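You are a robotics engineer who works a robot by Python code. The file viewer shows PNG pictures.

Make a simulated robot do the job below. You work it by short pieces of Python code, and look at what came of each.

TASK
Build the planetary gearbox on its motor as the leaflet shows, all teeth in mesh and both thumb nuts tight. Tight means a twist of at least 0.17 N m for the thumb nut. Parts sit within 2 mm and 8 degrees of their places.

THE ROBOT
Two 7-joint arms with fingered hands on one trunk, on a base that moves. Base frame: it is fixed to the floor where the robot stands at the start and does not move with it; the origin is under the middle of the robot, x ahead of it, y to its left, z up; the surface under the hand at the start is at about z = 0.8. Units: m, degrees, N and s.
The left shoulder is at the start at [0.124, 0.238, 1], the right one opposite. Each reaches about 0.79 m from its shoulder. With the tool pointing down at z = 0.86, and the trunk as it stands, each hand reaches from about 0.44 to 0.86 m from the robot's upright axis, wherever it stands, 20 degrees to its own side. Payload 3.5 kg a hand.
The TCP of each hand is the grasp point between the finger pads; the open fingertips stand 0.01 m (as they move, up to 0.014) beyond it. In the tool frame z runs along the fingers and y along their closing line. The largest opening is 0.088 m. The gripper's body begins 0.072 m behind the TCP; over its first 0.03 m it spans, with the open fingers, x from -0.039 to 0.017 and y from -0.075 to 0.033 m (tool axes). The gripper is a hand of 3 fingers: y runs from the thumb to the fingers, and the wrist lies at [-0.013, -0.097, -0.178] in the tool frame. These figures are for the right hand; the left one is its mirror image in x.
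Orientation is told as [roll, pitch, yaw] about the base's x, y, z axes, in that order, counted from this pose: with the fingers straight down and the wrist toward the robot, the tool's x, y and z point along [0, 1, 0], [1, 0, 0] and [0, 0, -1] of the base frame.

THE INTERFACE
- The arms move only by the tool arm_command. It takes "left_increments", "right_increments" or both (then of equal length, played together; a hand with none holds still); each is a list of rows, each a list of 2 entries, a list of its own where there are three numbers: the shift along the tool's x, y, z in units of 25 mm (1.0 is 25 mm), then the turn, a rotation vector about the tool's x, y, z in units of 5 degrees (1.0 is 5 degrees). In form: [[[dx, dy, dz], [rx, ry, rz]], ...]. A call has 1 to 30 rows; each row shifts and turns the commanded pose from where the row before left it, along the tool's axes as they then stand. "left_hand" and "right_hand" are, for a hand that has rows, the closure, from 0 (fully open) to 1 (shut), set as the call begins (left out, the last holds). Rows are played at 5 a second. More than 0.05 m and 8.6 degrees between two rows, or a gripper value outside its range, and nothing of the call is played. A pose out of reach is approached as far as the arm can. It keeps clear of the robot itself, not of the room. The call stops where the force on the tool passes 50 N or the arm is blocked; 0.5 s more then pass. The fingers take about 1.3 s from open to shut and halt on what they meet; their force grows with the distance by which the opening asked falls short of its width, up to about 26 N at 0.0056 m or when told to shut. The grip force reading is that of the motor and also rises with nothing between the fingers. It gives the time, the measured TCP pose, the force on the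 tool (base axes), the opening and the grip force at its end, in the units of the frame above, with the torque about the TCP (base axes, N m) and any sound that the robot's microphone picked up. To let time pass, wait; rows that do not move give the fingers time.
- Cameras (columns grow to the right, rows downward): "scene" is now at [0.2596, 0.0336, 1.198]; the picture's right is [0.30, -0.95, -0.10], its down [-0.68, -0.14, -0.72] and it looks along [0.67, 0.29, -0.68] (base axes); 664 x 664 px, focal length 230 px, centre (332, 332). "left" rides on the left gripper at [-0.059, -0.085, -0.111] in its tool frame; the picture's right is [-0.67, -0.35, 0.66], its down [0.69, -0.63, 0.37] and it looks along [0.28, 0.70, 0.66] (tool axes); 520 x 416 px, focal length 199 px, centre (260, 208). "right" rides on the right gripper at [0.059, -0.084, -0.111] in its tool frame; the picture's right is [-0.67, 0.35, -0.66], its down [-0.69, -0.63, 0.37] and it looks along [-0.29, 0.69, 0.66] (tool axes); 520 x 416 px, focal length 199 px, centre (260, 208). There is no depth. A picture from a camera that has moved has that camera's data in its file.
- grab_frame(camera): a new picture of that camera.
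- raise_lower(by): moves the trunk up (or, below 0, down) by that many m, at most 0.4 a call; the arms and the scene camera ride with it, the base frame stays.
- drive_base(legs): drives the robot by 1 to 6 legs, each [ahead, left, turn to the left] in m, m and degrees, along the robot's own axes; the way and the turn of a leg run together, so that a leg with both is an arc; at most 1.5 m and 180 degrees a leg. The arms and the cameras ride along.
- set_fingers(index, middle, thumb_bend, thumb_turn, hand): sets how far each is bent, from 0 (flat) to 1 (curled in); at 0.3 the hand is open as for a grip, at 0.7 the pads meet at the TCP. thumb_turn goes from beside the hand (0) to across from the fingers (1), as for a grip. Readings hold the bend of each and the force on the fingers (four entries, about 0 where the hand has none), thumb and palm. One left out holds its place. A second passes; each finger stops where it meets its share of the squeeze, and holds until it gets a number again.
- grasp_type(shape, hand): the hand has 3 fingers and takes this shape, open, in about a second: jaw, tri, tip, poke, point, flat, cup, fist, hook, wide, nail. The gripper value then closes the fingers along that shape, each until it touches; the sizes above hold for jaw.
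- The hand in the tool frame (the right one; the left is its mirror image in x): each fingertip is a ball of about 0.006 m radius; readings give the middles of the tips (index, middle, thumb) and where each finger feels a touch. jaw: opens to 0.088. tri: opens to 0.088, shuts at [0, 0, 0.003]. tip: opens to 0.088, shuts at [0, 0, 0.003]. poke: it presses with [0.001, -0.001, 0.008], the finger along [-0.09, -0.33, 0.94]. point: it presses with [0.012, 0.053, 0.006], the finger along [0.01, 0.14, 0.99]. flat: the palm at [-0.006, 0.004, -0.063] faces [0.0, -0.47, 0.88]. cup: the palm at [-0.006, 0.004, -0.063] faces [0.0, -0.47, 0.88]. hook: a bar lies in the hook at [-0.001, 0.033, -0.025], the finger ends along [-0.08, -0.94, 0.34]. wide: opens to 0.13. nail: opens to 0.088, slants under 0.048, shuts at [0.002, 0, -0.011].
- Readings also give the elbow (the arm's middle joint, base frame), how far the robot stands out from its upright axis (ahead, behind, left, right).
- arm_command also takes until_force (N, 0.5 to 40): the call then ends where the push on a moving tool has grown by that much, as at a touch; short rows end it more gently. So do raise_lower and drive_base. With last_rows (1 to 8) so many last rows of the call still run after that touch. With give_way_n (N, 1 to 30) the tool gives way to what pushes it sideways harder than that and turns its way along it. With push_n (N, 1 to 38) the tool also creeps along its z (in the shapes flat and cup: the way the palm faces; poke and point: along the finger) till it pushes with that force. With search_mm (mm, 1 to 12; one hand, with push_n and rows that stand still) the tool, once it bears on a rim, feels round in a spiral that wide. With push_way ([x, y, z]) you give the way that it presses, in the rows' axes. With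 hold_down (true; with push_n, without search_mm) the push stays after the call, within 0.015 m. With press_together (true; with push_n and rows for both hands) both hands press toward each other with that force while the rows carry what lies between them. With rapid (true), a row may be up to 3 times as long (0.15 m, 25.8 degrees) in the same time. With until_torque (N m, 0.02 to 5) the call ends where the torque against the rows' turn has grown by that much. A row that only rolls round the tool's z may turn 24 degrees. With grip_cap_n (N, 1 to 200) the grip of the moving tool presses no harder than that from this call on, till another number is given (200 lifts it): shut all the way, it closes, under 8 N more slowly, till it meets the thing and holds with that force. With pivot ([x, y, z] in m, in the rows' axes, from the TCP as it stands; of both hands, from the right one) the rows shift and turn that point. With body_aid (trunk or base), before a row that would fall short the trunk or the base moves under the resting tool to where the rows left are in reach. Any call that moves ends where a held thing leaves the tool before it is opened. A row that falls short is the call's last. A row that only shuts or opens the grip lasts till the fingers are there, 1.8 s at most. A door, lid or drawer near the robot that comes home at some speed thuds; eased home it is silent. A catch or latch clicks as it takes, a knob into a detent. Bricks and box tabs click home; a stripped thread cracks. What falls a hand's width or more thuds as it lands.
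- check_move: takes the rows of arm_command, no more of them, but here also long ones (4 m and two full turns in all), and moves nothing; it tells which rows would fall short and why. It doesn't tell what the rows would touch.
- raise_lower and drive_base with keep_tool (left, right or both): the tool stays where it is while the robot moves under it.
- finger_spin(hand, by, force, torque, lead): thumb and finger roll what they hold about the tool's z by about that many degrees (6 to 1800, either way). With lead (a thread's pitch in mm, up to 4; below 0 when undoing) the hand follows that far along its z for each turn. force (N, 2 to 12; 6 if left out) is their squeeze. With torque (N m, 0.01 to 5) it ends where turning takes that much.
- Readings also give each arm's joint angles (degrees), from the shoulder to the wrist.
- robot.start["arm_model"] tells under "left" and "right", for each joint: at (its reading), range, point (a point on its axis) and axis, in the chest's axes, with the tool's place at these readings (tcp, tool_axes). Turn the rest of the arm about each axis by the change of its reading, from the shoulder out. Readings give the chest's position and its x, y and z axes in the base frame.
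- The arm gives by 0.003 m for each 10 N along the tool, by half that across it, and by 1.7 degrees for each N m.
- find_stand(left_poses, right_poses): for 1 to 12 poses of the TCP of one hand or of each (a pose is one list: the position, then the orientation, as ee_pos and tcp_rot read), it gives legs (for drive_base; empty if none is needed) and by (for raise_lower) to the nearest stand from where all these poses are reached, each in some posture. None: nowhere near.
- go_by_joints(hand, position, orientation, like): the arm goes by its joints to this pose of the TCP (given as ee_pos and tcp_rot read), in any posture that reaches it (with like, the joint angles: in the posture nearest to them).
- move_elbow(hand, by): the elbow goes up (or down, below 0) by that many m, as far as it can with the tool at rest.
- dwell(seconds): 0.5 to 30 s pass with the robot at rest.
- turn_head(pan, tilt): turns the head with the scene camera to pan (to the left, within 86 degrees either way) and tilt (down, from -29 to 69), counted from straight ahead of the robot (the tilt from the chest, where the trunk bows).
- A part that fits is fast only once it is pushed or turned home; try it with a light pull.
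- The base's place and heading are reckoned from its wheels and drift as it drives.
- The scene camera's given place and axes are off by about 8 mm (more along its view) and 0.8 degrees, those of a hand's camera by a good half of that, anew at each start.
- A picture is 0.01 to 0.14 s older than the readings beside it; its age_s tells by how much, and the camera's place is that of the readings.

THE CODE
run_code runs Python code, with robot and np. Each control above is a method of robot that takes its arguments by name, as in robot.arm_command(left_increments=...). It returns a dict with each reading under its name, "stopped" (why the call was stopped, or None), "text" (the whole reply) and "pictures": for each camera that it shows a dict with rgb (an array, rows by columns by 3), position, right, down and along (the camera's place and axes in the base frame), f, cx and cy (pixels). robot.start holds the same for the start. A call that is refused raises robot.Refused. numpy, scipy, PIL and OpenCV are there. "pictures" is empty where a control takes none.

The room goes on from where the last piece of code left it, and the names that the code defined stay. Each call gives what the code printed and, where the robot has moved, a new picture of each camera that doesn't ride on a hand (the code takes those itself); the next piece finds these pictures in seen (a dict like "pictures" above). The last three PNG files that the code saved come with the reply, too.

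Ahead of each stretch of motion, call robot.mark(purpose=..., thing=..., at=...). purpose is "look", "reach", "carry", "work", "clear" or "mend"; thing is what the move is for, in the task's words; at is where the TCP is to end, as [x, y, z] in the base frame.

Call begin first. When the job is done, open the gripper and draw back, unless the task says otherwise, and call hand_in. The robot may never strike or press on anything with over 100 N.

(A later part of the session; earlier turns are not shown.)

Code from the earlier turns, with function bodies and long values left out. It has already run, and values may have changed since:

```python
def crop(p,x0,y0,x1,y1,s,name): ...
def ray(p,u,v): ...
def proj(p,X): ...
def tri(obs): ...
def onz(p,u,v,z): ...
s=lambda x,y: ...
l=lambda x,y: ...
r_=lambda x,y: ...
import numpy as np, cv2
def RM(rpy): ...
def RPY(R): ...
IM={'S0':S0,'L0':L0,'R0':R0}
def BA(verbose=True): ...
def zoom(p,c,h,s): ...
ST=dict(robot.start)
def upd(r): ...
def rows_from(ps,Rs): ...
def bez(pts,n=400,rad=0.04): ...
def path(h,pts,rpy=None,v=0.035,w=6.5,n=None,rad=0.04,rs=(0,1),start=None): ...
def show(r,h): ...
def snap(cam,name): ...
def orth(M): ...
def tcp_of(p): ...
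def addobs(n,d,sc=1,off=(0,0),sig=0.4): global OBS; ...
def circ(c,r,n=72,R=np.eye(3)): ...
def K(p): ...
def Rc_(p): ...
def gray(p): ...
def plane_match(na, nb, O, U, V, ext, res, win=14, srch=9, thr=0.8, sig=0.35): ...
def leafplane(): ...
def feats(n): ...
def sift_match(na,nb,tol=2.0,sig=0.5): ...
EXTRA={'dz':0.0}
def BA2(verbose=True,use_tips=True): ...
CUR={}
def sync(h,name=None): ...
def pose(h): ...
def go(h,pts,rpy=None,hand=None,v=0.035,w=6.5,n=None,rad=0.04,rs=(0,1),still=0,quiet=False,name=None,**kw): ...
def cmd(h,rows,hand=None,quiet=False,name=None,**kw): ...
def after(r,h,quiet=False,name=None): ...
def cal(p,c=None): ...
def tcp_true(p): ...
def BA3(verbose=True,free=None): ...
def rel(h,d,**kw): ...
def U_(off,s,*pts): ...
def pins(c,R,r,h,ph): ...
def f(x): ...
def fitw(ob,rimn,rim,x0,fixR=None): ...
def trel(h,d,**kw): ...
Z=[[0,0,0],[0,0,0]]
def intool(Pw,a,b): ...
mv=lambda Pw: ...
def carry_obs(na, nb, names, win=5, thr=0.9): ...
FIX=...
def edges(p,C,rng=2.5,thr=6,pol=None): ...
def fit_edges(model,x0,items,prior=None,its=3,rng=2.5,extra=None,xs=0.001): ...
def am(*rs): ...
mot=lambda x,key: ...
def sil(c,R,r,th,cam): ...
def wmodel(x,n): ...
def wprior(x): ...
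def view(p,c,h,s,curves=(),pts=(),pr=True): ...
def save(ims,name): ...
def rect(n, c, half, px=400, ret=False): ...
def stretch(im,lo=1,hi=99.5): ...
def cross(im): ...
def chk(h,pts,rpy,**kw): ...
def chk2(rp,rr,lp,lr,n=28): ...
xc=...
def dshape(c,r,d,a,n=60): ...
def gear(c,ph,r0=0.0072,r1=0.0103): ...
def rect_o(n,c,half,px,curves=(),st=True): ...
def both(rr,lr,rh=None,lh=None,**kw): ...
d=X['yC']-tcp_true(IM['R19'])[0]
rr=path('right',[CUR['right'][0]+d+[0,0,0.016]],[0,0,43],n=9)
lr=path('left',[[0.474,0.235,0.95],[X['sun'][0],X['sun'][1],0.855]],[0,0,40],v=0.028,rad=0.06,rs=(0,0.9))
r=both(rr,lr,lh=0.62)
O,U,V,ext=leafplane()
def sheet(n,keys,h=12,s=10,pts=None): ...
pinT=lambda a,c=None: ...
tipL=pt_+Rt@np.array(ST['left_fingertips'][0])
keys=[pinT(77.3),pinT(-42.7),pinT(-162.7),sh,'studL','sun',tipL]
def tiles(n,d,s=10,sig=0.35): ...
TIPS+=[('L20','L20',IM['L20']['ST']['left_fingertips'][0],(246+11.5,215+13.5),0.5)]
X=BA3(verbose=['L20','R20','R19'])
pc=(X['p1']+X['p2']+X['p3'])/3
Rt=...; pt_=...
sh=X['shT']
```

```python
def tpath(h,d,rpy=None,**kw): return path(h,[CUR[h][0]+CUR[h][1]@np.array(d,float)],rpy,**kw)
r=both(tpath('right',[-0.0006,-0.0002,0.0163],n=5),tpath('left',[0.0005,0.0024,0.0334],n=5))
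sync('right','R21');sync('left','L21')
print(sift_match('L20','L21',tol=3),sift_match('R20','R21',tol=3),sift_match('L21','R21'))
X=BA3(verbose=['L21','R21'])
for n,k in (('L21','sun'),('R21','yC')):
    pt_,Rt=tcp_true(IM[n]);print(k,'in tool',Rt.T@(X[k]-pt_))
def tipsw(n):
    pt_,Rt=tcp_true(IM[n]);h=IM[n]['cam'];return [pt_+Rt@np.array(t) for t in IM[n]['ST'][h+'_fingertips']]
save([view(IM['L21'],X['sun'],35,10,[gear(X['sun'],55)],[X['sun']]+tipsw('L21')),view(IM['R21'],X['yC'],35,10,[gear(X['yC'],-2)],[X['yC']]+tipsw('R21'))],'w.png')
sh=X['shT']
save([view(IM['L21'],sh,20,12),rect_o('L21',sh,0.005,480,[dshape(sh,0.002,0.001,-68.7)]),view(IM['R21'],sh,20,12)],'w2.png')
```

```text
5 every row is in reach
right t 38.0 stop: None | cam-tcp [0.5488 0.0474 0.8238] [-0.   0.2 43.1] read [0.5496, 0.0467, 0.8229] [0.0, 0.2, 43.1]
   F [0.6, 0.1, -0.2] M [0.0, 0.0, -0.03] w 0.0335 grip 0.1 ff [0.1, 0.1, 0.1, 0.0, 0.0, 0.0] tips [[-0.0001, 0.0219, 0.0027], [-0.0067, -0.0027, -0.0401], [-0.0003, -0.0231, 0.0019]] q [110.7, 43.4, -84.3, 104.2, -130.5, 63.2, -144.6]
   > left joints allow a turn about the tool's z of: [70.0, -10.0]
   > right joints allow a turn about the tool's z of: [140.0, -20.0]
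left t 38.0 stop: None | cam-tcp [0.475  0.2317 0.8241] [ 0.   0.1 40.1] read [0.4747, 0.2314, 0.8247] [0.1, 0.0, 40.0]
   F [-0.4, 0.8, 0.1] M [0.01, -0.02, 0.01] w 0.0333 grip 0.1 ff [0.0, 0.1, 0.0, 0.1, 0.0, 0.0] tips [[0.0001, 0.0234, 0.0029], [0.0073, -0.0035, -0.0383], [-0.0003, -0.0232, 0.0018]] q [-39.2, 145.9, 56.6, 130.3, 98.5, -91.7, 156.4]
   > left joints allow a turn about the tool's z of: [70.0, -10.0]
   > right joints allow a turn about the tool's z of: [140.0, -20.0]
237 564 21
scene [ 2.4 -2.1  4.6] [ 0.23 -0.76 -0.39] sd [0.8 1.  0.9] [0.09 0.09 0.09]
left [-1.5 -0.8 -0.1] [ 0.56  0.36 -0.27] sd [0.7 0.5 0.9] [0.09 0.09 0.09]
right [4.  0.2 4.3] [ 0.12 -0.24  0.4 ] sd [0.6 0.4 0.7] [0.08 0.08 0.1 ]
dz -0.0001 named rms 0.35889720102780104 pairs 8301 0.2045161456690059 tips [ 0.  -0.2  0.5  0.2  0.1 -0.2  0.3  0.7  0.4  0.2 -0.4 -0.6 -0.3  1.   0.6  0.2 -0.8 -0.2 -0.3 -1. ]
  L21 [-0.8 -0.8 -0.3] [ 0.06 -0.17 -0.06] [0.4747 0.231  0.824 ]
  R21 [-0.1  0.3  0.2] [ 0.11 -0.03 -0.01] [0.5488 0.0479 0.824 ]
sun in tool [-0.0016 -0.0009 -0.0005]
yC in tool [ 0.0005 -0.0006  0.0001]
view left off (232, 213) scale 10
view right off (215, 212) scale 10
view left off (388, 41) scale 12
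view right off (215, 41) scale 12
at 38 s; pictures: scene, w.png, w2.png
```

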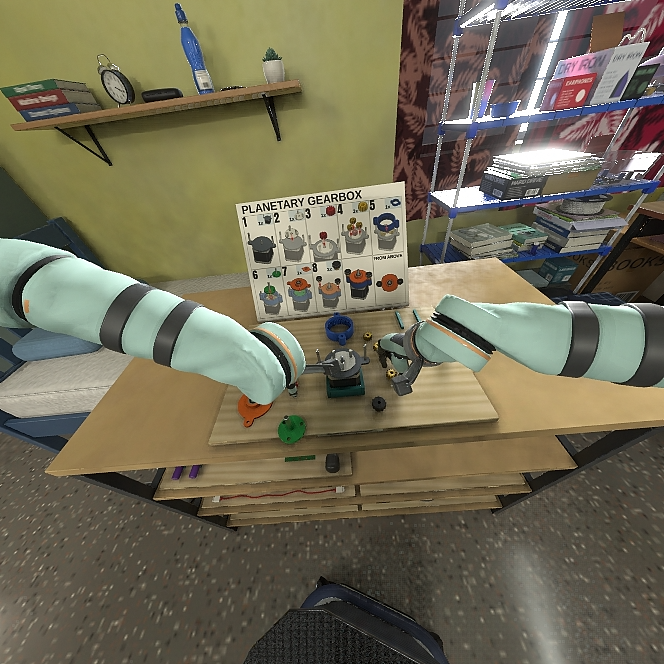

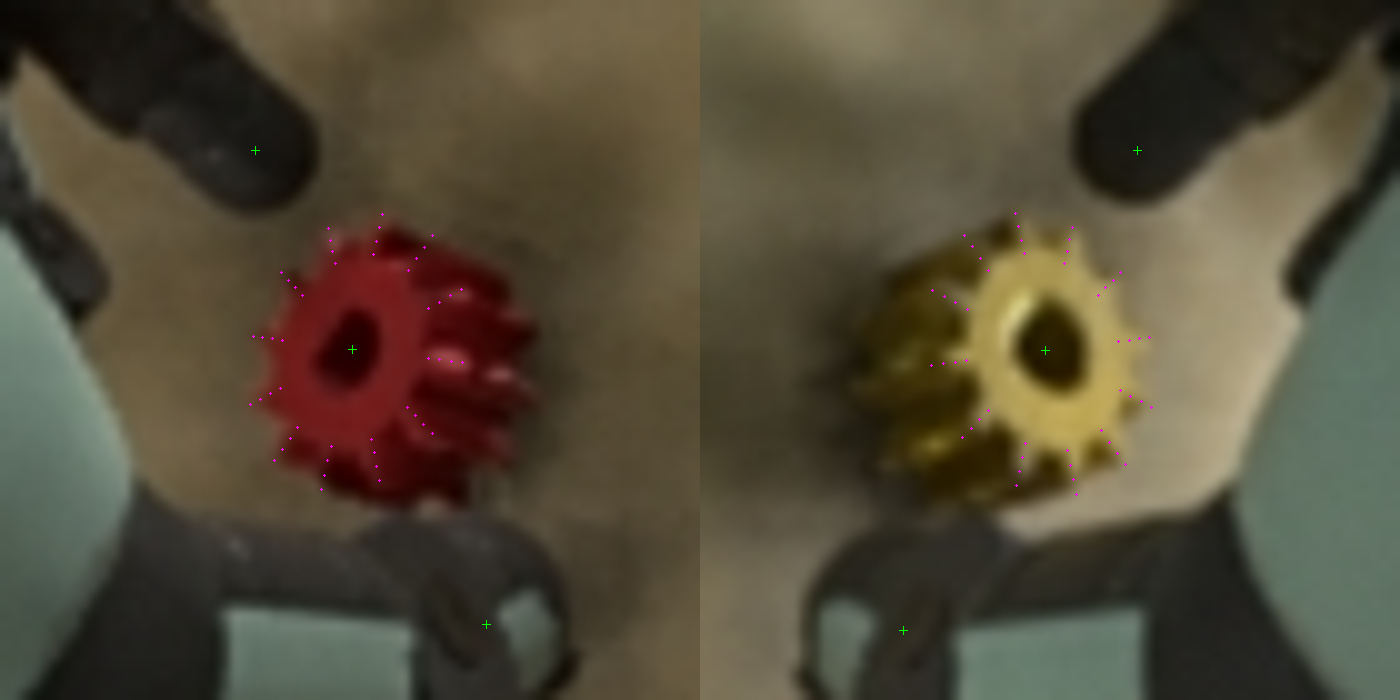

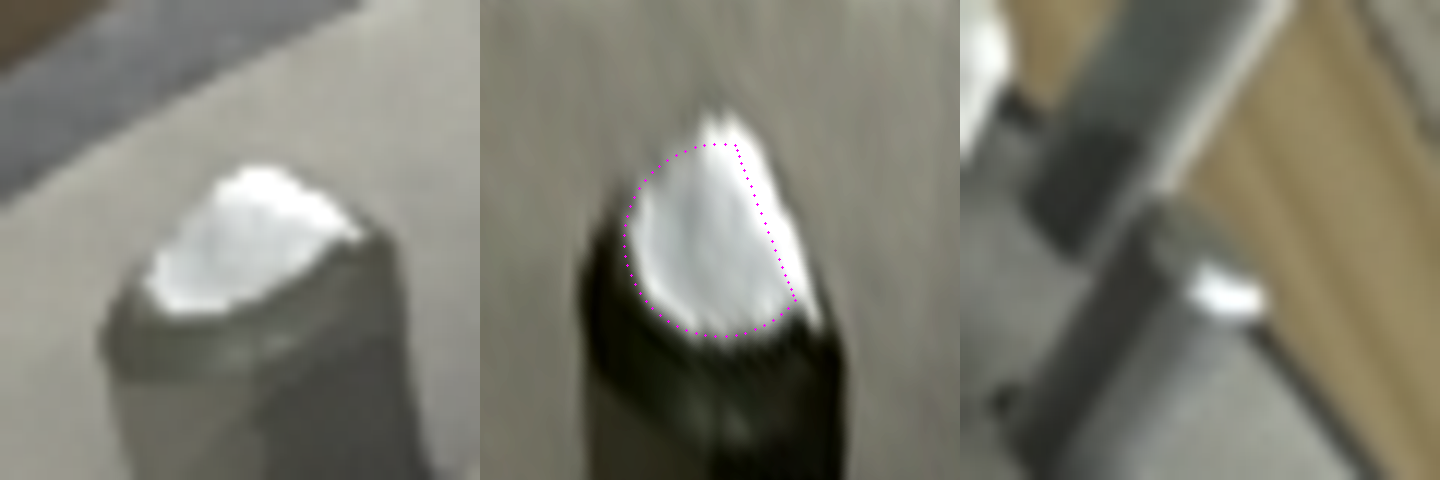

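```python
def trow(d,w=(0,0,0)): return [[float(a)/0.025 for a in d],[float(a)/5 for a in w]]
r=both([trow([0.0004,-0.0003,0.0008])]+[Z]*7,[trow([-0.0014,-0.0005,0.001])]+[Z]*7,rh=1.0,lh=1.0,grip_cap_n=7)
sync('right','R22');sync('left','L22')
save([view(IM['L22'],X['sun'],35,10,[gear(X['sun'],55)],[X['sun']]+tipsw('L22')),view(IM['R22'],X['yC'],35,10,[gear(X['yC'],-2)],[X['yC']]+tipsw('R22'))],'w.png')
```

```text
8 every row is in reach
right t 39.7 stop: None | cam-tcp [0.5478 0.0478 0.8227] [-0.   0.4 43. ] read [0.5474, 0.0489, 0.8233] [0.0, 0.2, 43.1]
   F [0.0, -0.9, -1.1] M [-0.02, 0.03, 0.01] w 0.0168 grip 6.8 ff [6.3, 0.0, 0.0, 0.0, 6.1, 0.0] tips [[-0.0003, 0.0147, 0.0029], [-0.0065, -0.0027, -0.0449], [-0.0002, -0.0134, 0.0016]] q [110.6, 43.4, -84.4, 104.3, -130.7, 63.2, -144.4]
   > left_mean force: [-0.54, 0.02, -0.08]
   > left_touch: [[0.0004, 0.0085, 0.0022], -, [-0.0014, -0.012, 0.0019]]
   > right_mean force: [0.19, -0.09, -0.21]
   > right_touch: [[0.0, 0.011, 0.0034], -, [0.0006, -0.0085, 0.0022]]
   > left joints allow a turn about the tool's z of: [70.0, -10.0]
   > right joints allow a turn about the tool's z of: [140.0, -20.0]
left t 39.7 stop: None | cam-tcp [0.4756 0.2291 0.8218] [-0.1  0.  40. ] read [0.4771, 0.229, 0.8231] [0.1, 0.0, 40.0]
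   F [0.0, -0.3, -0.6] M [0.02, 0.0, -0.02] w 0.0153 grip 7.0 ff [7.3, 0.0, 0.1, 0.0, 6.9, 0.0] tips [[0.0001, 0.0119, 0.0035], [0.0071, -0.003, -0.0451], [0.0001, -0.016, 0.0022]] q [-39.4, 146.2, 56.5, 130.1, 98.4, -91.5, 156.6]
   > left_mean force: [-0.54, 0.02, -0.08]
   > left_touch: [[0.0004, 0.0085, 0.0022], -, [-0.0014, -0.012, 0.0019]]
   > right_mean force: [0.19, -0.09, -0.21]
   > right_touch: [[0.0, 0.011, 0.0034], -, [0.0006, -0.0085, 0.0022]]
   > left joints allow a turn about the tool's z of: [70.0, -10.0]
   > right joints allow a turn about the tool's z of: [140.0, -20.0]
view left off (228, 213) scale 10
view right off (217, 211) scale 10
at 40 s; pictures: scene, w.png
```

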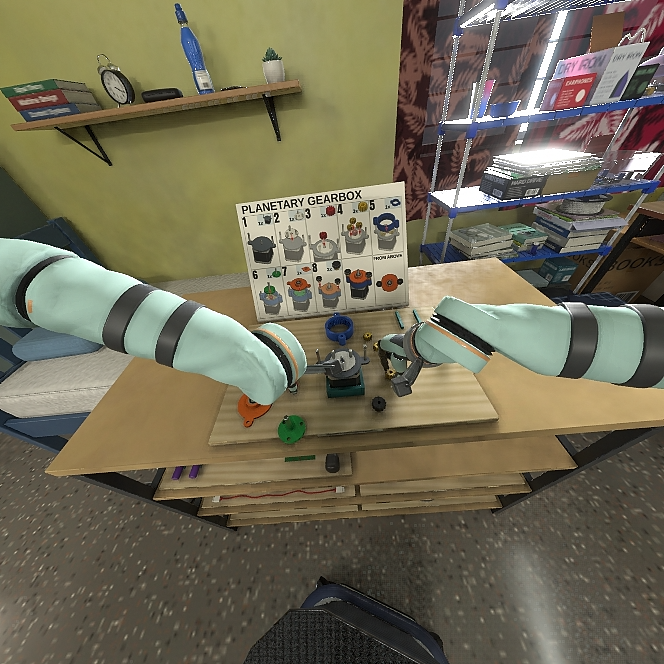

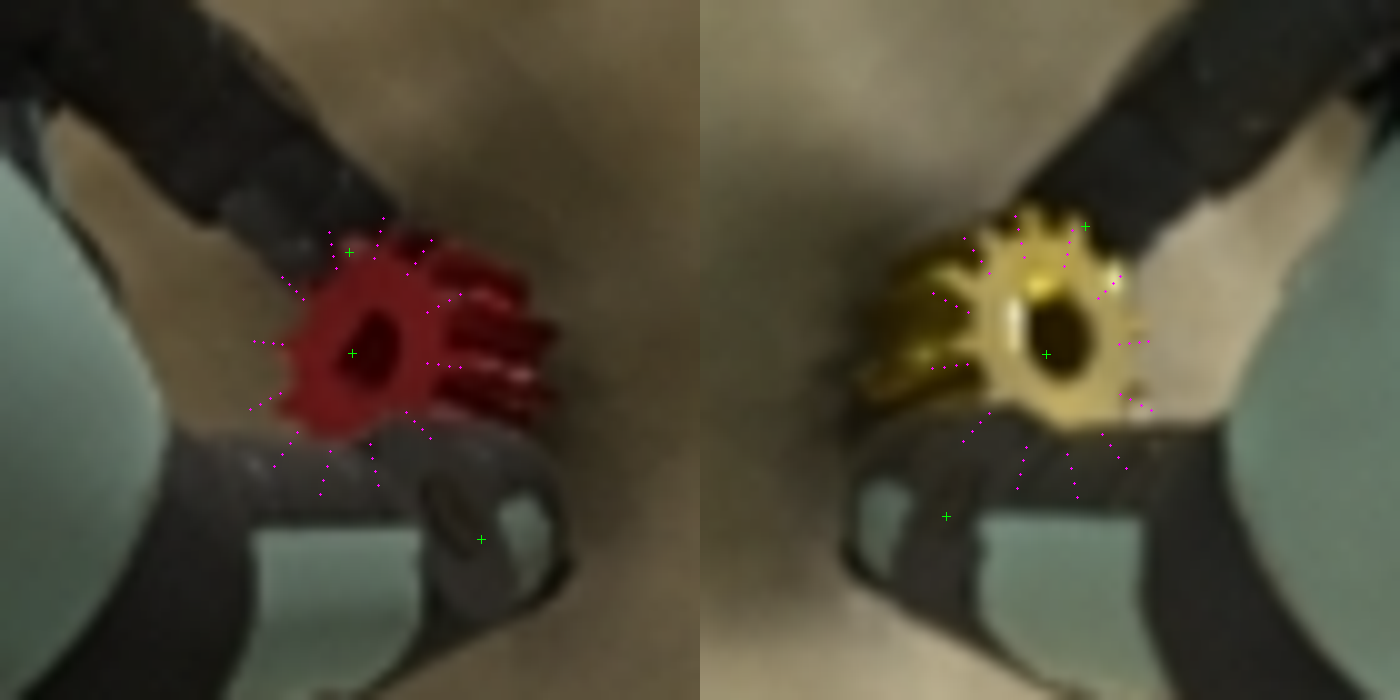

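```python
AX=np.array([0.5147,0.1332])
p0=CUR['left'][0];yaw=-80
Rf=RM([0,0,yaw]);tg=np.r_[AX,0.915]-Rf@np.array([0,-0.0018,0])
rows=path('left',[[p0[0],p0[1],0.935],[tg[0],tg[1],0.94],tg],[0,0,yaw],v=0.03,w=8,rad=0.035,rs=(0.04,0.97))
c=robot.check_move(left_increments=rows)['text'].split('\n')[0];print(len(rows),c)
if c.startswith('every row'):
    robot.mark(purpose='carry',thing='red sun gear',at=[float(tg[0]),float(tg[1]),0.892])
    r=cmd('left',rows,name='L23');sync('right','R23');snap('scene','S23')
    save([IM['L23']['rgb'].repeat(2,0).repeat(2,1)],'l.png')
    save([view(IM['L23'],np.r_[AX,0.90],45,9),view(IM['R23'],np.r_[AX,0.90],50,8)],'w.png')
```

```text
22 every row is in reach
left t 44.4 stop: None | cam-tcp [0.5147 0.134  0.9154] [  0.3  -0.1 -79.8] read [0.515, 0.1323, 0.916] [0.3, -0.1, -79.8]
   F [-0.1, 0.0, -0.5] M [-0.01, 0.02, 0.0] w 0.0152 grip 7.0 ff [7.1, 0.0, 0.0, 0.0, 6.6, 0.0] tips [[0.0001, 0.0119, 0.0035], [0.0068, -0.0015, -0.0498], [-0.0004, -0.0148, 0.0015]] q [-57.0, 141.2, 85.7, 100.2, 148.5, -61.6, -22.0]
   > left_touch: [[-0.0003, 0.0092, 0.0036], -, [-0.0007, -0.0119, 0.0017]]
   > right_touch: [[0.0004, 0.011, 0.0033], -, [-0.0001, -0.0095, 0.0028]]
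   > left joints allow a turn about the tool's z of: [10.0, -80.0]
view left off (233, 207) scale 9
view right off (205, -14) scale 8
at 44 s; pictures: scene, l.png, w.png
```

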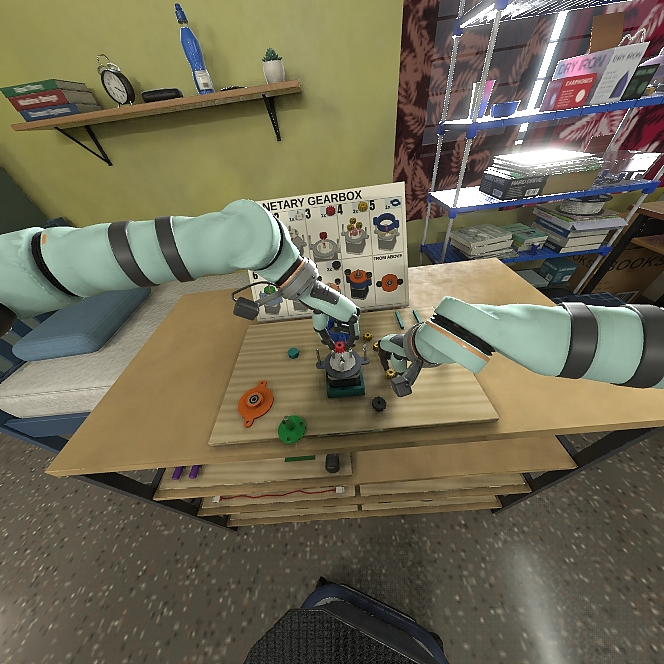

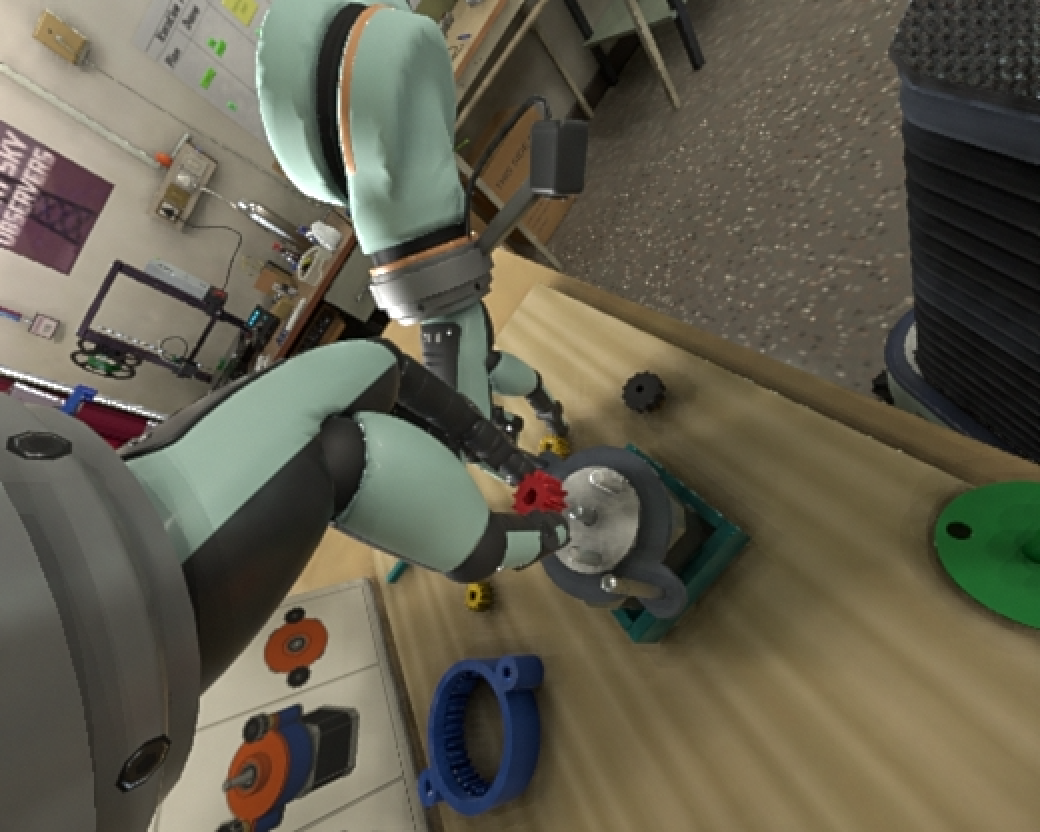

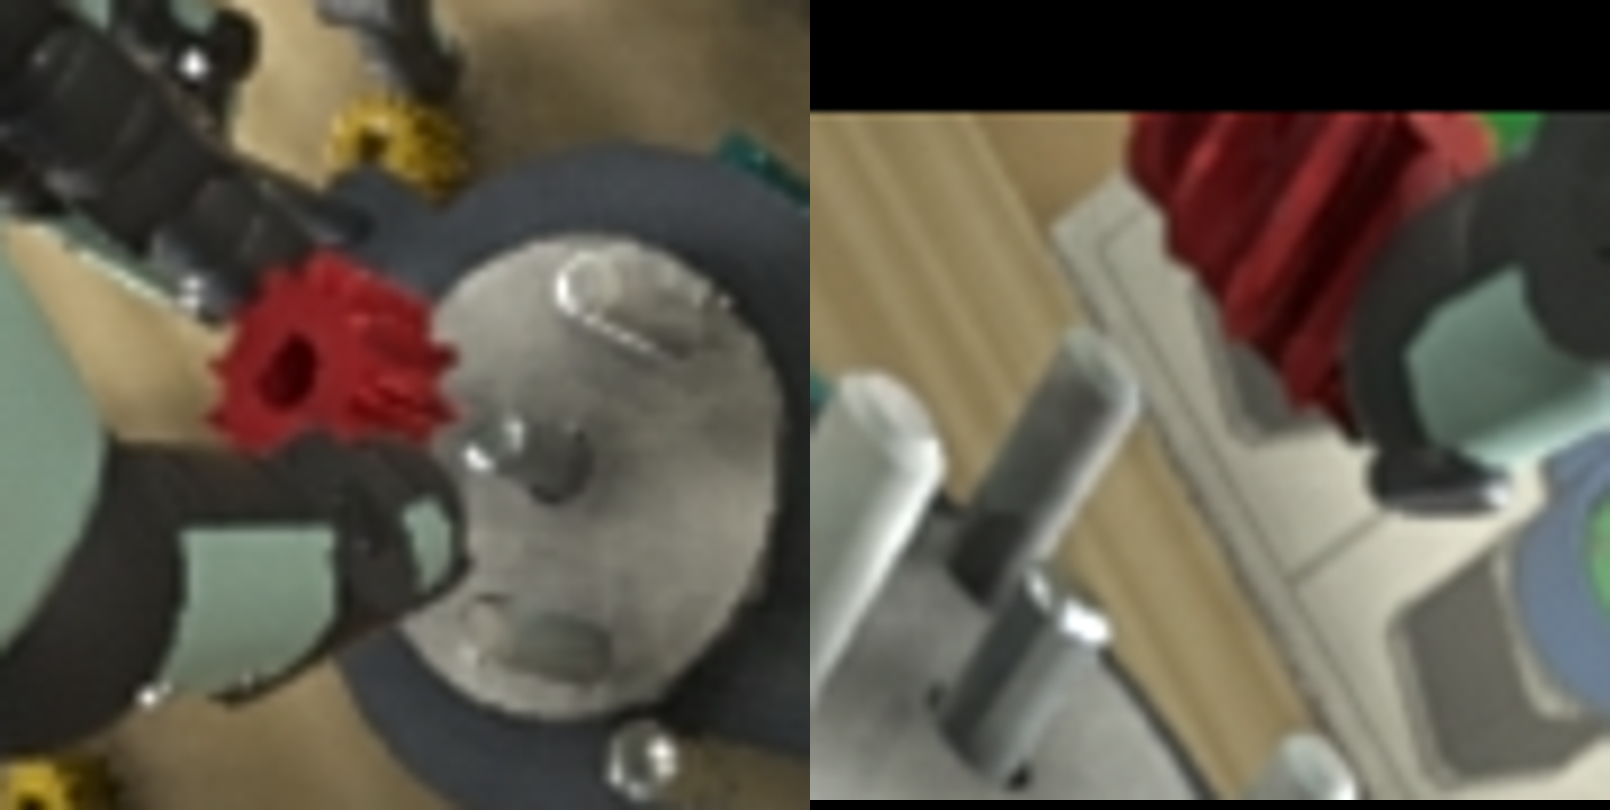

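```python
FIX=[k for k in FIX if k not in('sun','yC')]
print(sift_match('R21','R23',tol=3),sift_match('R20','R23',tol=3),carry_obs('S0','S23',FIX),carry_obs('R20','R23',['nut2']),sift_match('L0','L23'),sift_match('L20','L23'),sift_match('R15','L23'),plane_match('R19','L23',O,U,V,ext,0.001),plane_match('R15','L23',O,U,V,ext,0.001),sift_match('R1','L23'))
addobs('L23',{'nut2':(639,391),'lugN':(507,671),'lugF':(425,787),'gh1':(958,530),'yA':(474,596)},2,sig=0.6)
X=BA3(verbose=['L23','R23','S23'])
pt_,Rt=tcp_true(IM['L23']);q=cal(IM['L23'])
save(sheet('L23',['nut2','lugN','lugF','gh1','yA','shT','sL']),'w.png')
uvS=np.array([233+290/9,207+372/9])
ztop=(pt_+Rt@[0,0,-0.0018])[2];cs=onz(q,*uvS,ztop);print('sun top',cs,Rt.T@(cs-pt_))
def gear3(c,ph,h=0.012,r=0.0102,R=np.eye(3)):
    return np.array([np.asarray(c)+R@np.array([r*np.cos(np.radians(ph+30*k)),r*np.sin(np.radians(ph+30*k)),-z]) for k in range(12) for z in np.linspace(0.001,h-0.001,5)])
save([rect_o('L23',cs,0.012,500,[dshape(cs,0.0032,0.0021,-65),gear(cs,-65)]),view(IM['S23'],cs-[0,0,0.012],18,14,[gear(cs,-65),circ(cs,0.003,12)],[X['shT']]),view(IM['R23'],(268,35),36,7,[gear3(cs,-65)],[X['shT'],X['p1']])],'w2.png')
```

```text
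0 488 9 0 6 1 8 5 5 30
scene [ 2.2 -2.   4.3] [ 0.22 -0.74 -0.42] sd [0.7 0.9 0.9] [0.09 0.08 0.08]
left [-1.6 -0.6 -0.2] [ 0.56  0.39 -0.28] sd [0.7 0.5 0.8] [0.08 0.07 0.08]
right [3.9 0.3 4.3] [ 0.13 -0.22  0.38] sd [0.6 0.4 0.7] [0.07 0.07 0.09]
dz -0.0001 named rms 0.3655546990056291 pairs 8844 0.20413165887811738 tips [ 0.  -0.3  0.4  0.2  0.1 -0.2  0.3  0.7  0.4  0.2 -0.4 -0.6 -0.4  1.   0.6  0.1 -0.8 -0.3 -0.3 -1.3]
  L23 [0.2 0.1 0. ] [ 0.07  0.06 -0.08] [0.5146 0.1341 0.9153]
  R23 [ 0.4 -0.3  0. ] [ 0.12 -0.02  0.01] [0.5482 0.0479 0.8228]
  S23 [-0.3  0.  -0. ] [0.   0.02 0.01] 
nut2 (308, 183); lugN (241, 324); lugF (201, 381); gh1 (467, 253); yA (225, 285); shT (275, 243); sL (291, 280); 
sun top [0.5139 0.135  0.9171] [-0.0006 -0.001  -0.0018]
view scene off (322, 332) scale 14
view right off (232, -1) scale 7
at 44 s; pictures: w.png, w2.png
```

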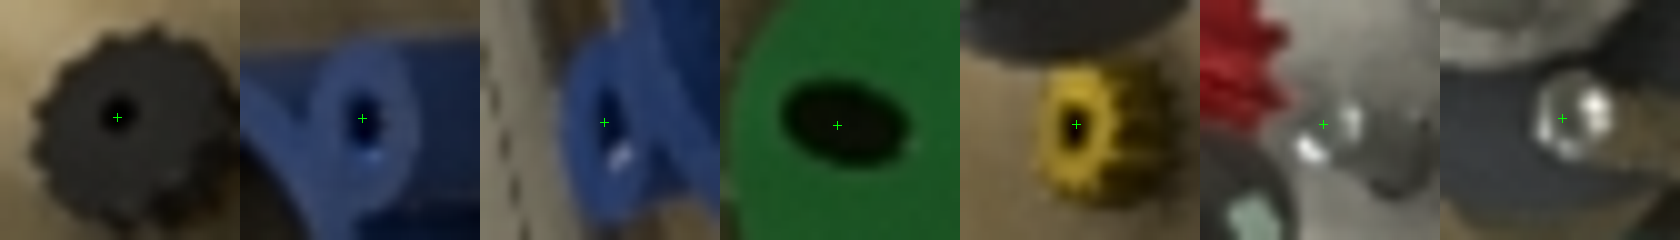

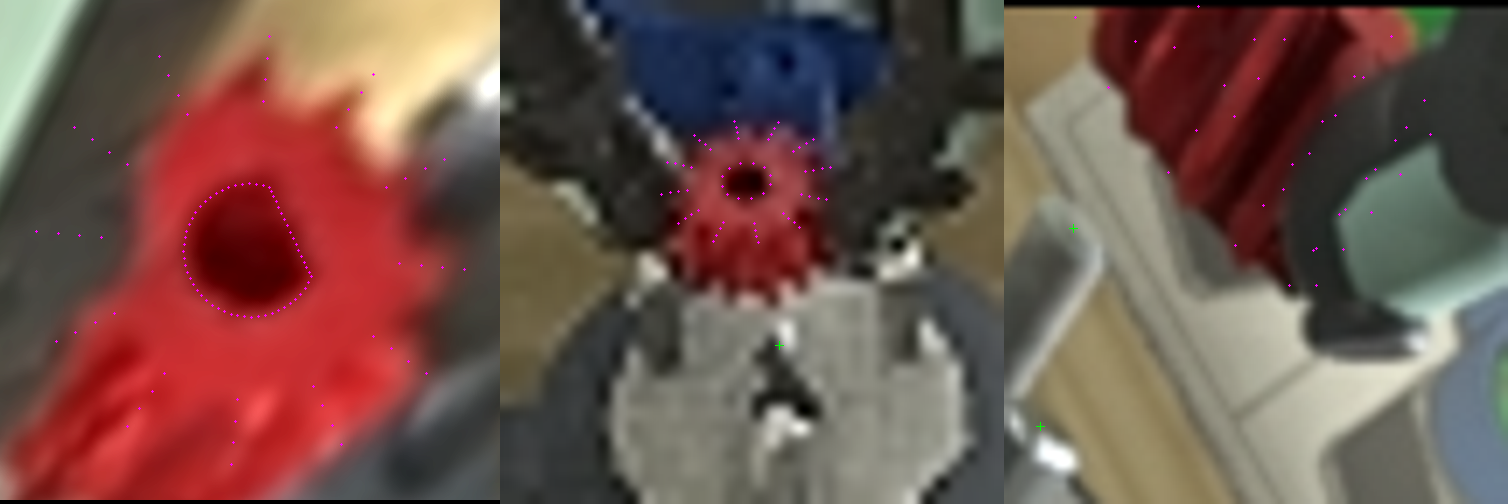

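```python
r=go('left',[CUR['left'][0]+[0.0008,-0.0018,-0.016]],[0,0,-80],v=0.006,until_force=3,name='L24');sync('right','R24');snap('scene','S24')
print(sift_match('L23','L24',tol=3),sift_match('R20','R24',tol=3),carry_obs('S0','S24',FIX))
X=BA3(verbose=['L24','R24','S24'])
A=tcp_true(IM['L23']);B=tcp_true(IM['L24']);c1=mv(cs);print('sun top',c1,'shaft',X['shT'])
save([view(IM['L24'],c1-[0,0,0.006],30,10,[gear(c1,-65),dshape(c1,0.0032,0.0021,-65),circ(X['p3'],0.003,16)],[X['shT'],X['sL']]),view(IM['R24'],c1-[0,0,0.01],50,10,[gear3(c1,-65)],[X['shT'],X['p1'],X['p2'],X['p3']])],'w2.png')
```

```text
left t 45.6 stop: None | cam-tcp [0.5152 0.1303 0.8991] [ -0.3   0.1 -80. ] read [0.5155, 0.1305, 0.8996] [-0.4, 0.1, -80.3]
   F [0.8, -0.8, 0.3] M [-0.02, -0.02, -0.01] w 0.0152 grip 6.8 ff [7.2, 0.0, 0.0, 0.0, 6.7, 0.1] tips [[0.0001, 0.0119, 0.0035], [0.0068, -0.0015, -0.0498], [-0.0004, -0.0148, 0.0015]] q [-55.7, 141.9, 82.0, 100.5, 149.2, -58.9, -24.4]
   > left_touch: [[-0.0002, 0.0085, 0.003], -, [-0.0005, -0.0118, 0.0033]]
   > right_touch: [[0.0004, 0.0109, 0.0033], -, [0.0, -0.0086, 0.0021]]
   > left joints allow a turn about the tool's z of: [10.0, -80.0]
563 449 6
scene [ 2.6 -1.9  4.2] [ 0.23 -0.78 -0.45] sd [0.7 0.9 0.9] [0.08 0.08 0.08]
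left [-1.3 -0.6 -0.6] [ 0.55  0.35 -0.31] sd [0.6 0.5 0.8] [0.08 0.07 0.08]
right [4.  0.5 4.1] [ 0.18 -0.24  0.37] sd [0.6 0.4 0.7] [0.07 0.07 0.08]
dz -0.0001 named rms 0.36393192722102957 pairs 9856 0.20086835246377693 tips [-0.1 -0.3  0.3  0.1  0.1 -0.2  0.3  0.8  0.4  0.3 -0.5 -0.7 -0.5  0.9  0.5  0.1 -0.9 -0.4 -0.6 -1.5]
  L24 [-0.3  2.  -0.1] [-0.13  0.08 -0.14] [0.5145 0.1319 0.8991]
  R24 [ 0.2 -0.1  0. ] [ 0.04  0.01 -0.05] [0.5479 0.0478 0.8229]
  S24 [-0.1 -0.1 -0.1] [-0.    0.02 -0.01] 
sun top [0.5137 0.1337 0.901 ] shaft [0.514  0.1331 0.8871]
view left off (240, 221) scale 10
view right off (191, 2) scale 10
at 46 s; pictures: scene, w2.png
```

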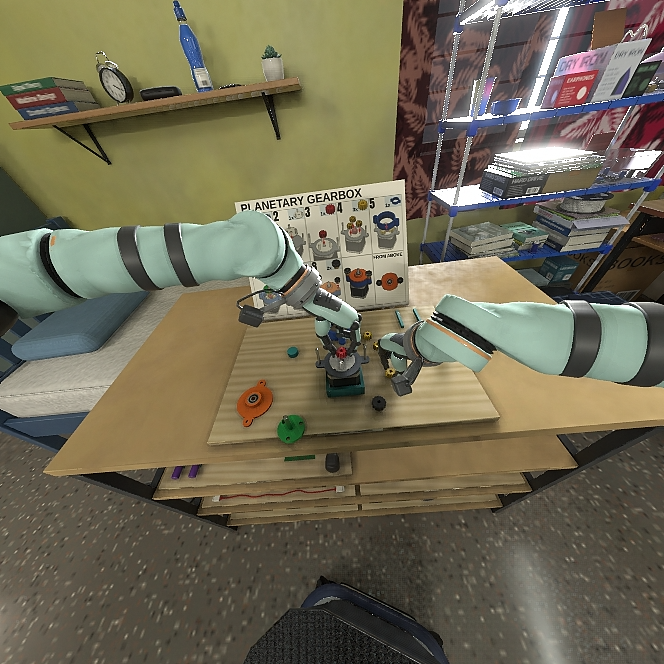

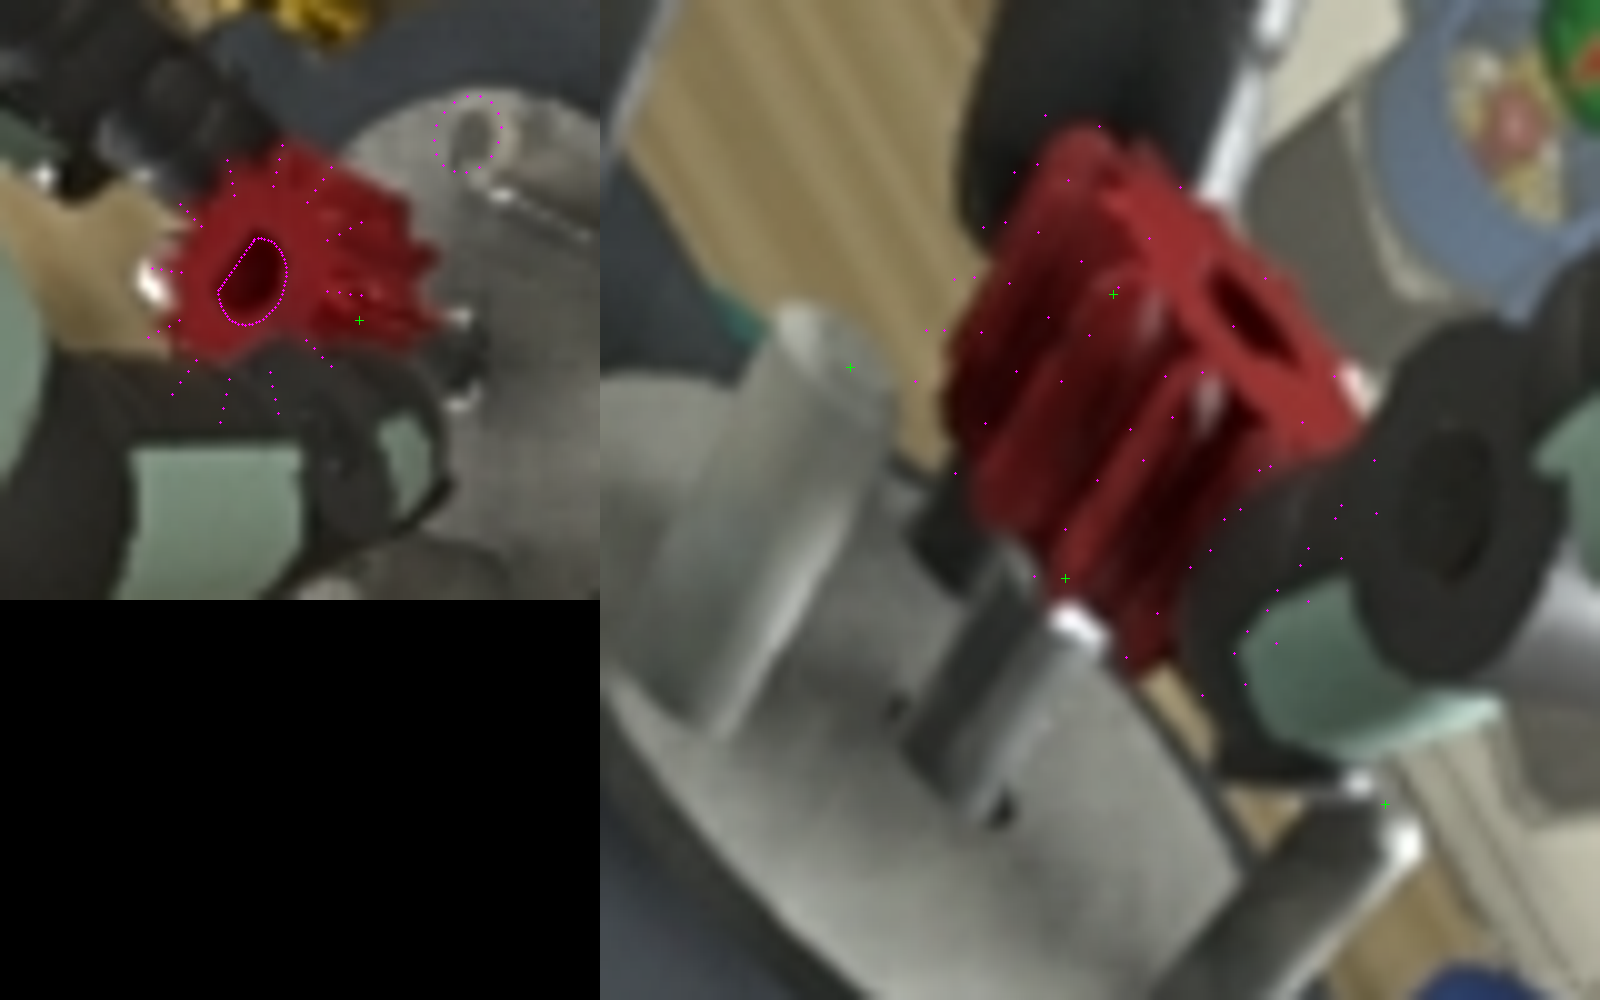

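```python
addobs('R24',{'p3':(838-600,355),'p2':(1385-600,812),'shT':(1060-600,590),'sunH':(653,318)},10,(191,2),0.4)
addobs('L24',{'p3':(470,138),'sunH':(253,281)},10,(240,221),0.35)
X=BA3(verbose=['L24','R24'])
print(X['sunH'],X['shT'],(X['p1']+X['p2']+X['p3'])/3,[(a,b,np.round(c,1)) for a,b,c in EXTRA['res'] if a in('L24','R24')])
c1=X['sunH']
save([view(IM['R24'],c1-[0,0,0.01],50,10,[gear3(c1,-65),circ(c1,0.0072,36),dshape(c1,0.003,0.002,-65,30),circ(np.r_[X['shT'][:2],0.877],0.0025,20),circ(np.r_[X['shT'][:2],0.886],0.0025,20)],[X['shT'],X['p2'],X['p3']])],'w2.png')
```

```text
scene [ 2.6 -1.9  4.1] [ 0.22 -0.78 -0.46] sd [0.7 0.9 0.9] [0.08 0.08 0.08]
left [-1.4 -0.6 -0.7] [ 0.55  0.36 -0.32] sd [0.6 0.5 0.8] [0.08 0.07 0.08]
right [4.  0.5 4.2] [ 0.19 -0.24  0.36] sd [0.6 0.4 0.7] [0.07 0.07 0.08]
dz -0.0001 named rms 0.3678212669940965 pairs 9856 0.2008888555875379 tips [-0.1 -0.3  0.4  0.1  0.1 -0.2  0.3  0.7  0.4  0.3 -0.5 -0.7 -0.5  0.9  0.5  0.1 -0.9 -0.4 -0.5 -1.4]
  L24 [-0.4  2.   0.7] [-0.14  0.08 -0.13] [0.5145 0.1319 0.8999]
  R24 [ 0.3 -0.1  0. ] [ 0.04  0.   -0.05] [0.548  0.0478 0.8229]
[0.5144 0.133  0.9011] [0.5142 0.1332 0.8866] [0.5146 0.1329 0.892 ] [('R24', 'p3', array([0.8, 0.9])), ('R24', 'p2', array([-0.2, -0.3])), ('R24', 'shT', array([ 0.2, -0.5])), ('R24', 'sunH', array([-0.6, -0. ])), ('L24', 'p3', array([ 0.4, -0.1])), ('L24', 'sunH', array([-0.5, -0. ]))]
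view right off (193, 3) scale 10
at 46 s; pictures: w2.png
```

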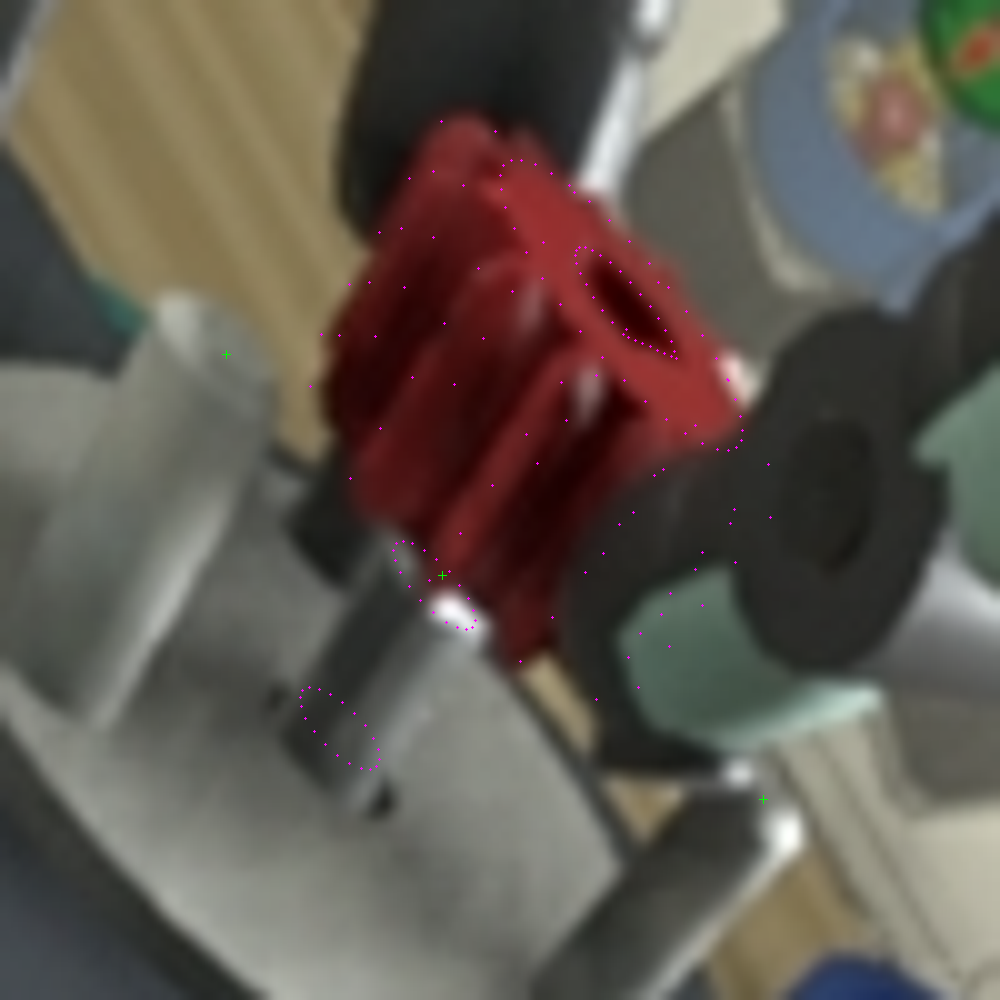

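```python
r=go('left',[CUR['left'][0]+[0.0,0.0002,-0.0085]],None,n=7,until_force=3,name='L25');sync('right','R25')
B=CUR['left'];A=tcp_of(IM['L24']);c1=mv(X['sunH']);print(c1)
save([view(IM['L25'],c1-[0,0,0.006],30,12,[],[]),view(IM['R25'],X['shT'],60,6,[],[X['shT'],X['p1'],X['p2'],X['p3']])],'w2.png')
```

```text
left t 47.3 stop: None | cam-tcp [0.5152 0.1299 0.8906] [ -0.3   0.3 -80.2] read [0.5147, 0.1307, 0.8921] [-0.4, 0.1, -80.3]
   F [-0.2, 1.6, 0.5] M [-0.01, 0.01, -0.02] w 0.0154 grip 6.9 ff [5.8, 0.0, 0.0, 0.0, 7.7, 0.0] tips [[0.0001, 0.0119, 0.0035], [0.0068, -0.0015, -0.0498], [-0.0007, -0.016, 0.0021]] q [-56.4, 142.2, 81.6, 100.8, 148.4, -57.7, -25.1]
   > left_touch: [[0.0001, 0.0073, 0.003], -, [-0.0011, -0.0126, 0.0031]]
   > right_touch: [[-0.0001, 0.0112, 0.0029], -, [0.0, -0.0091, 0.0019]]
   > left joints allow a turn about the tool's z of: [10.0, -80.0]
[0.5145 0.1327 0.8926]
view left off (240, 222) scale 12
view right off (178, 1) scale 6
at 47 s; pictures: scene, w2.png
```

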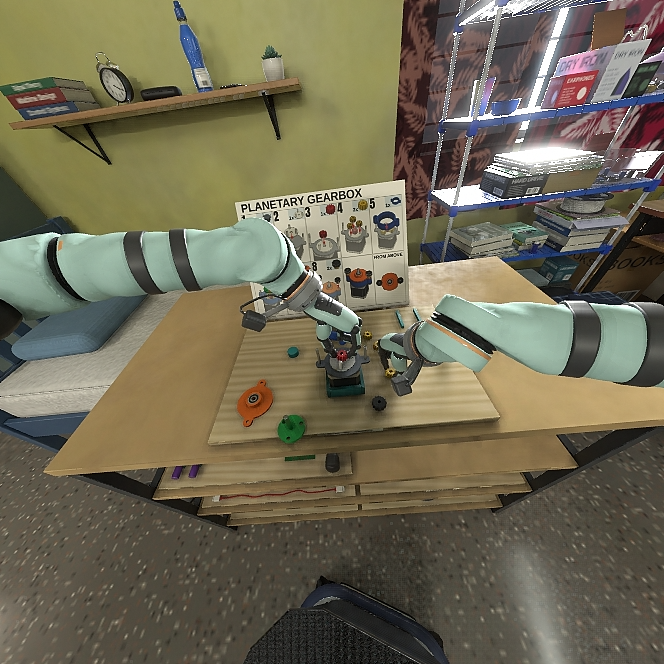

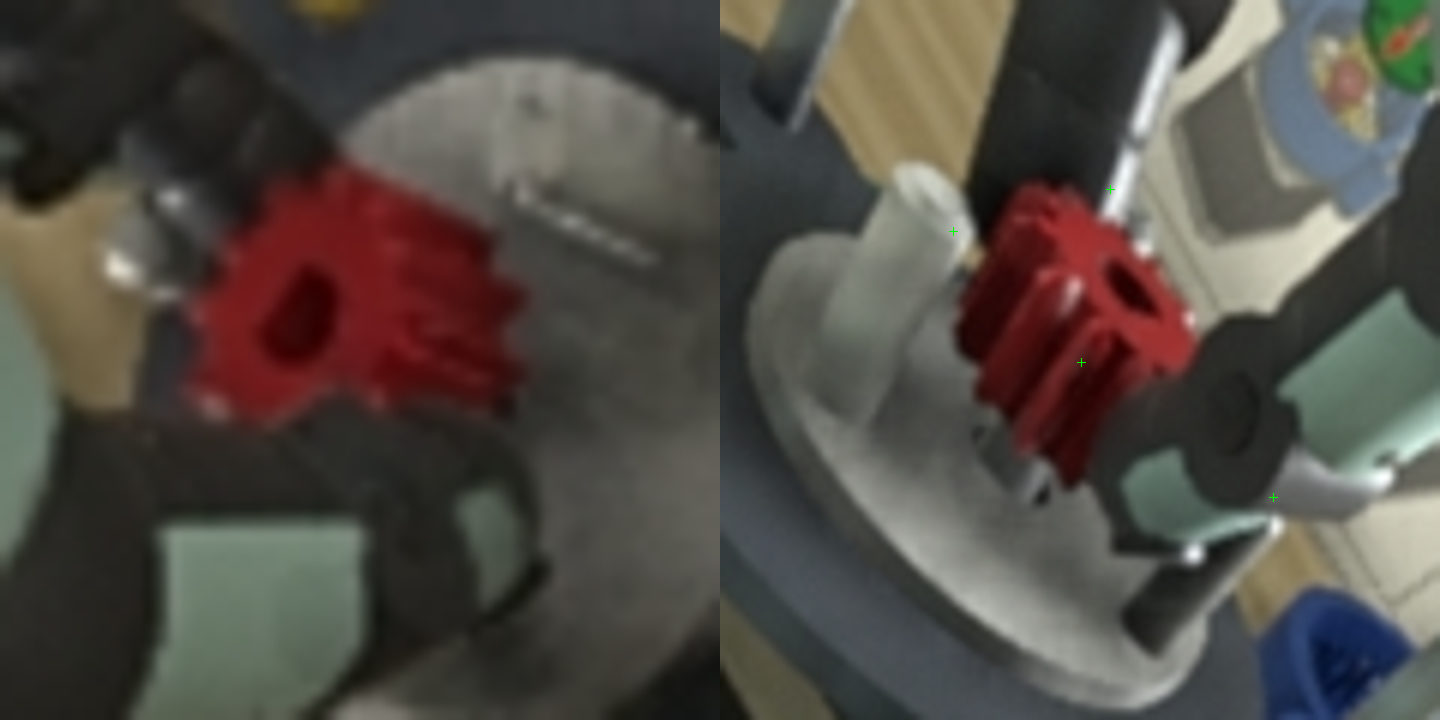

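```python
robot.mark(purpose='work',thing='red sun gear',at=[0.5147,0.131,0.885])
r=go('left',[CUR['left'][0]+[0.0,0.0006,-0.007]],None,n=7,until_force=5,still=2,name='L26');sync('right','R26')
B=CUR['left'];c1=mv(X['sunH']);print(c1)
save([view(IM['L26'],c1-[0,0,0.006],30,12,[],[]),view(IM['R26'],X['shT'],60,6,[],[X['shT'],X['p1'],X['p2'],X['p3']])],'w2.png')
```

```text
left t 49.2 stop: None | cam-tcp [0.5156 0.1308 0.8849] [ -0.2   0.2 -80. ] read [0.5145, 0.1316, 0.8851] [-0.4, 0.1, -80.3]
   F [-1.6, 0.7, 1.4] M [-0.01, -0.01, 0.02] w 0.0173 grip 3.2 ff [3.1, 0.0, 0.1, 0.1, 3.5, 0.1] tips [[0.0001, 0.0119, 0.0035], [0.0067, -0.0036, -0.0458], [0.0002, -0.0165, 0.0017]] q [-57.1, 142.3, 81.3, 100.9, 147.9, -56.7, -25.8]
   > left_mean force: [-1.18, 0.42, 0.62]
   > left_touch: [[0.0001, 0.0081, 0.0026], -, [0.0, -0.0121, 0.003]]
   > right_mean force: [0.17, 0.11, 0.03]
   > right_touch: [[-0.0005, 0.011, 0.0025], -, [-0.0002, -0.0098, 0.002]]
   > left joints allow a turn about the tool's z of: [10.0, -80.0]
[0.5148 0.1336 0.887 ]
view left off (240, 222) scale 12
view right off (178, 1) scale 6
at 49 s; pictures: scene, w2.png
```

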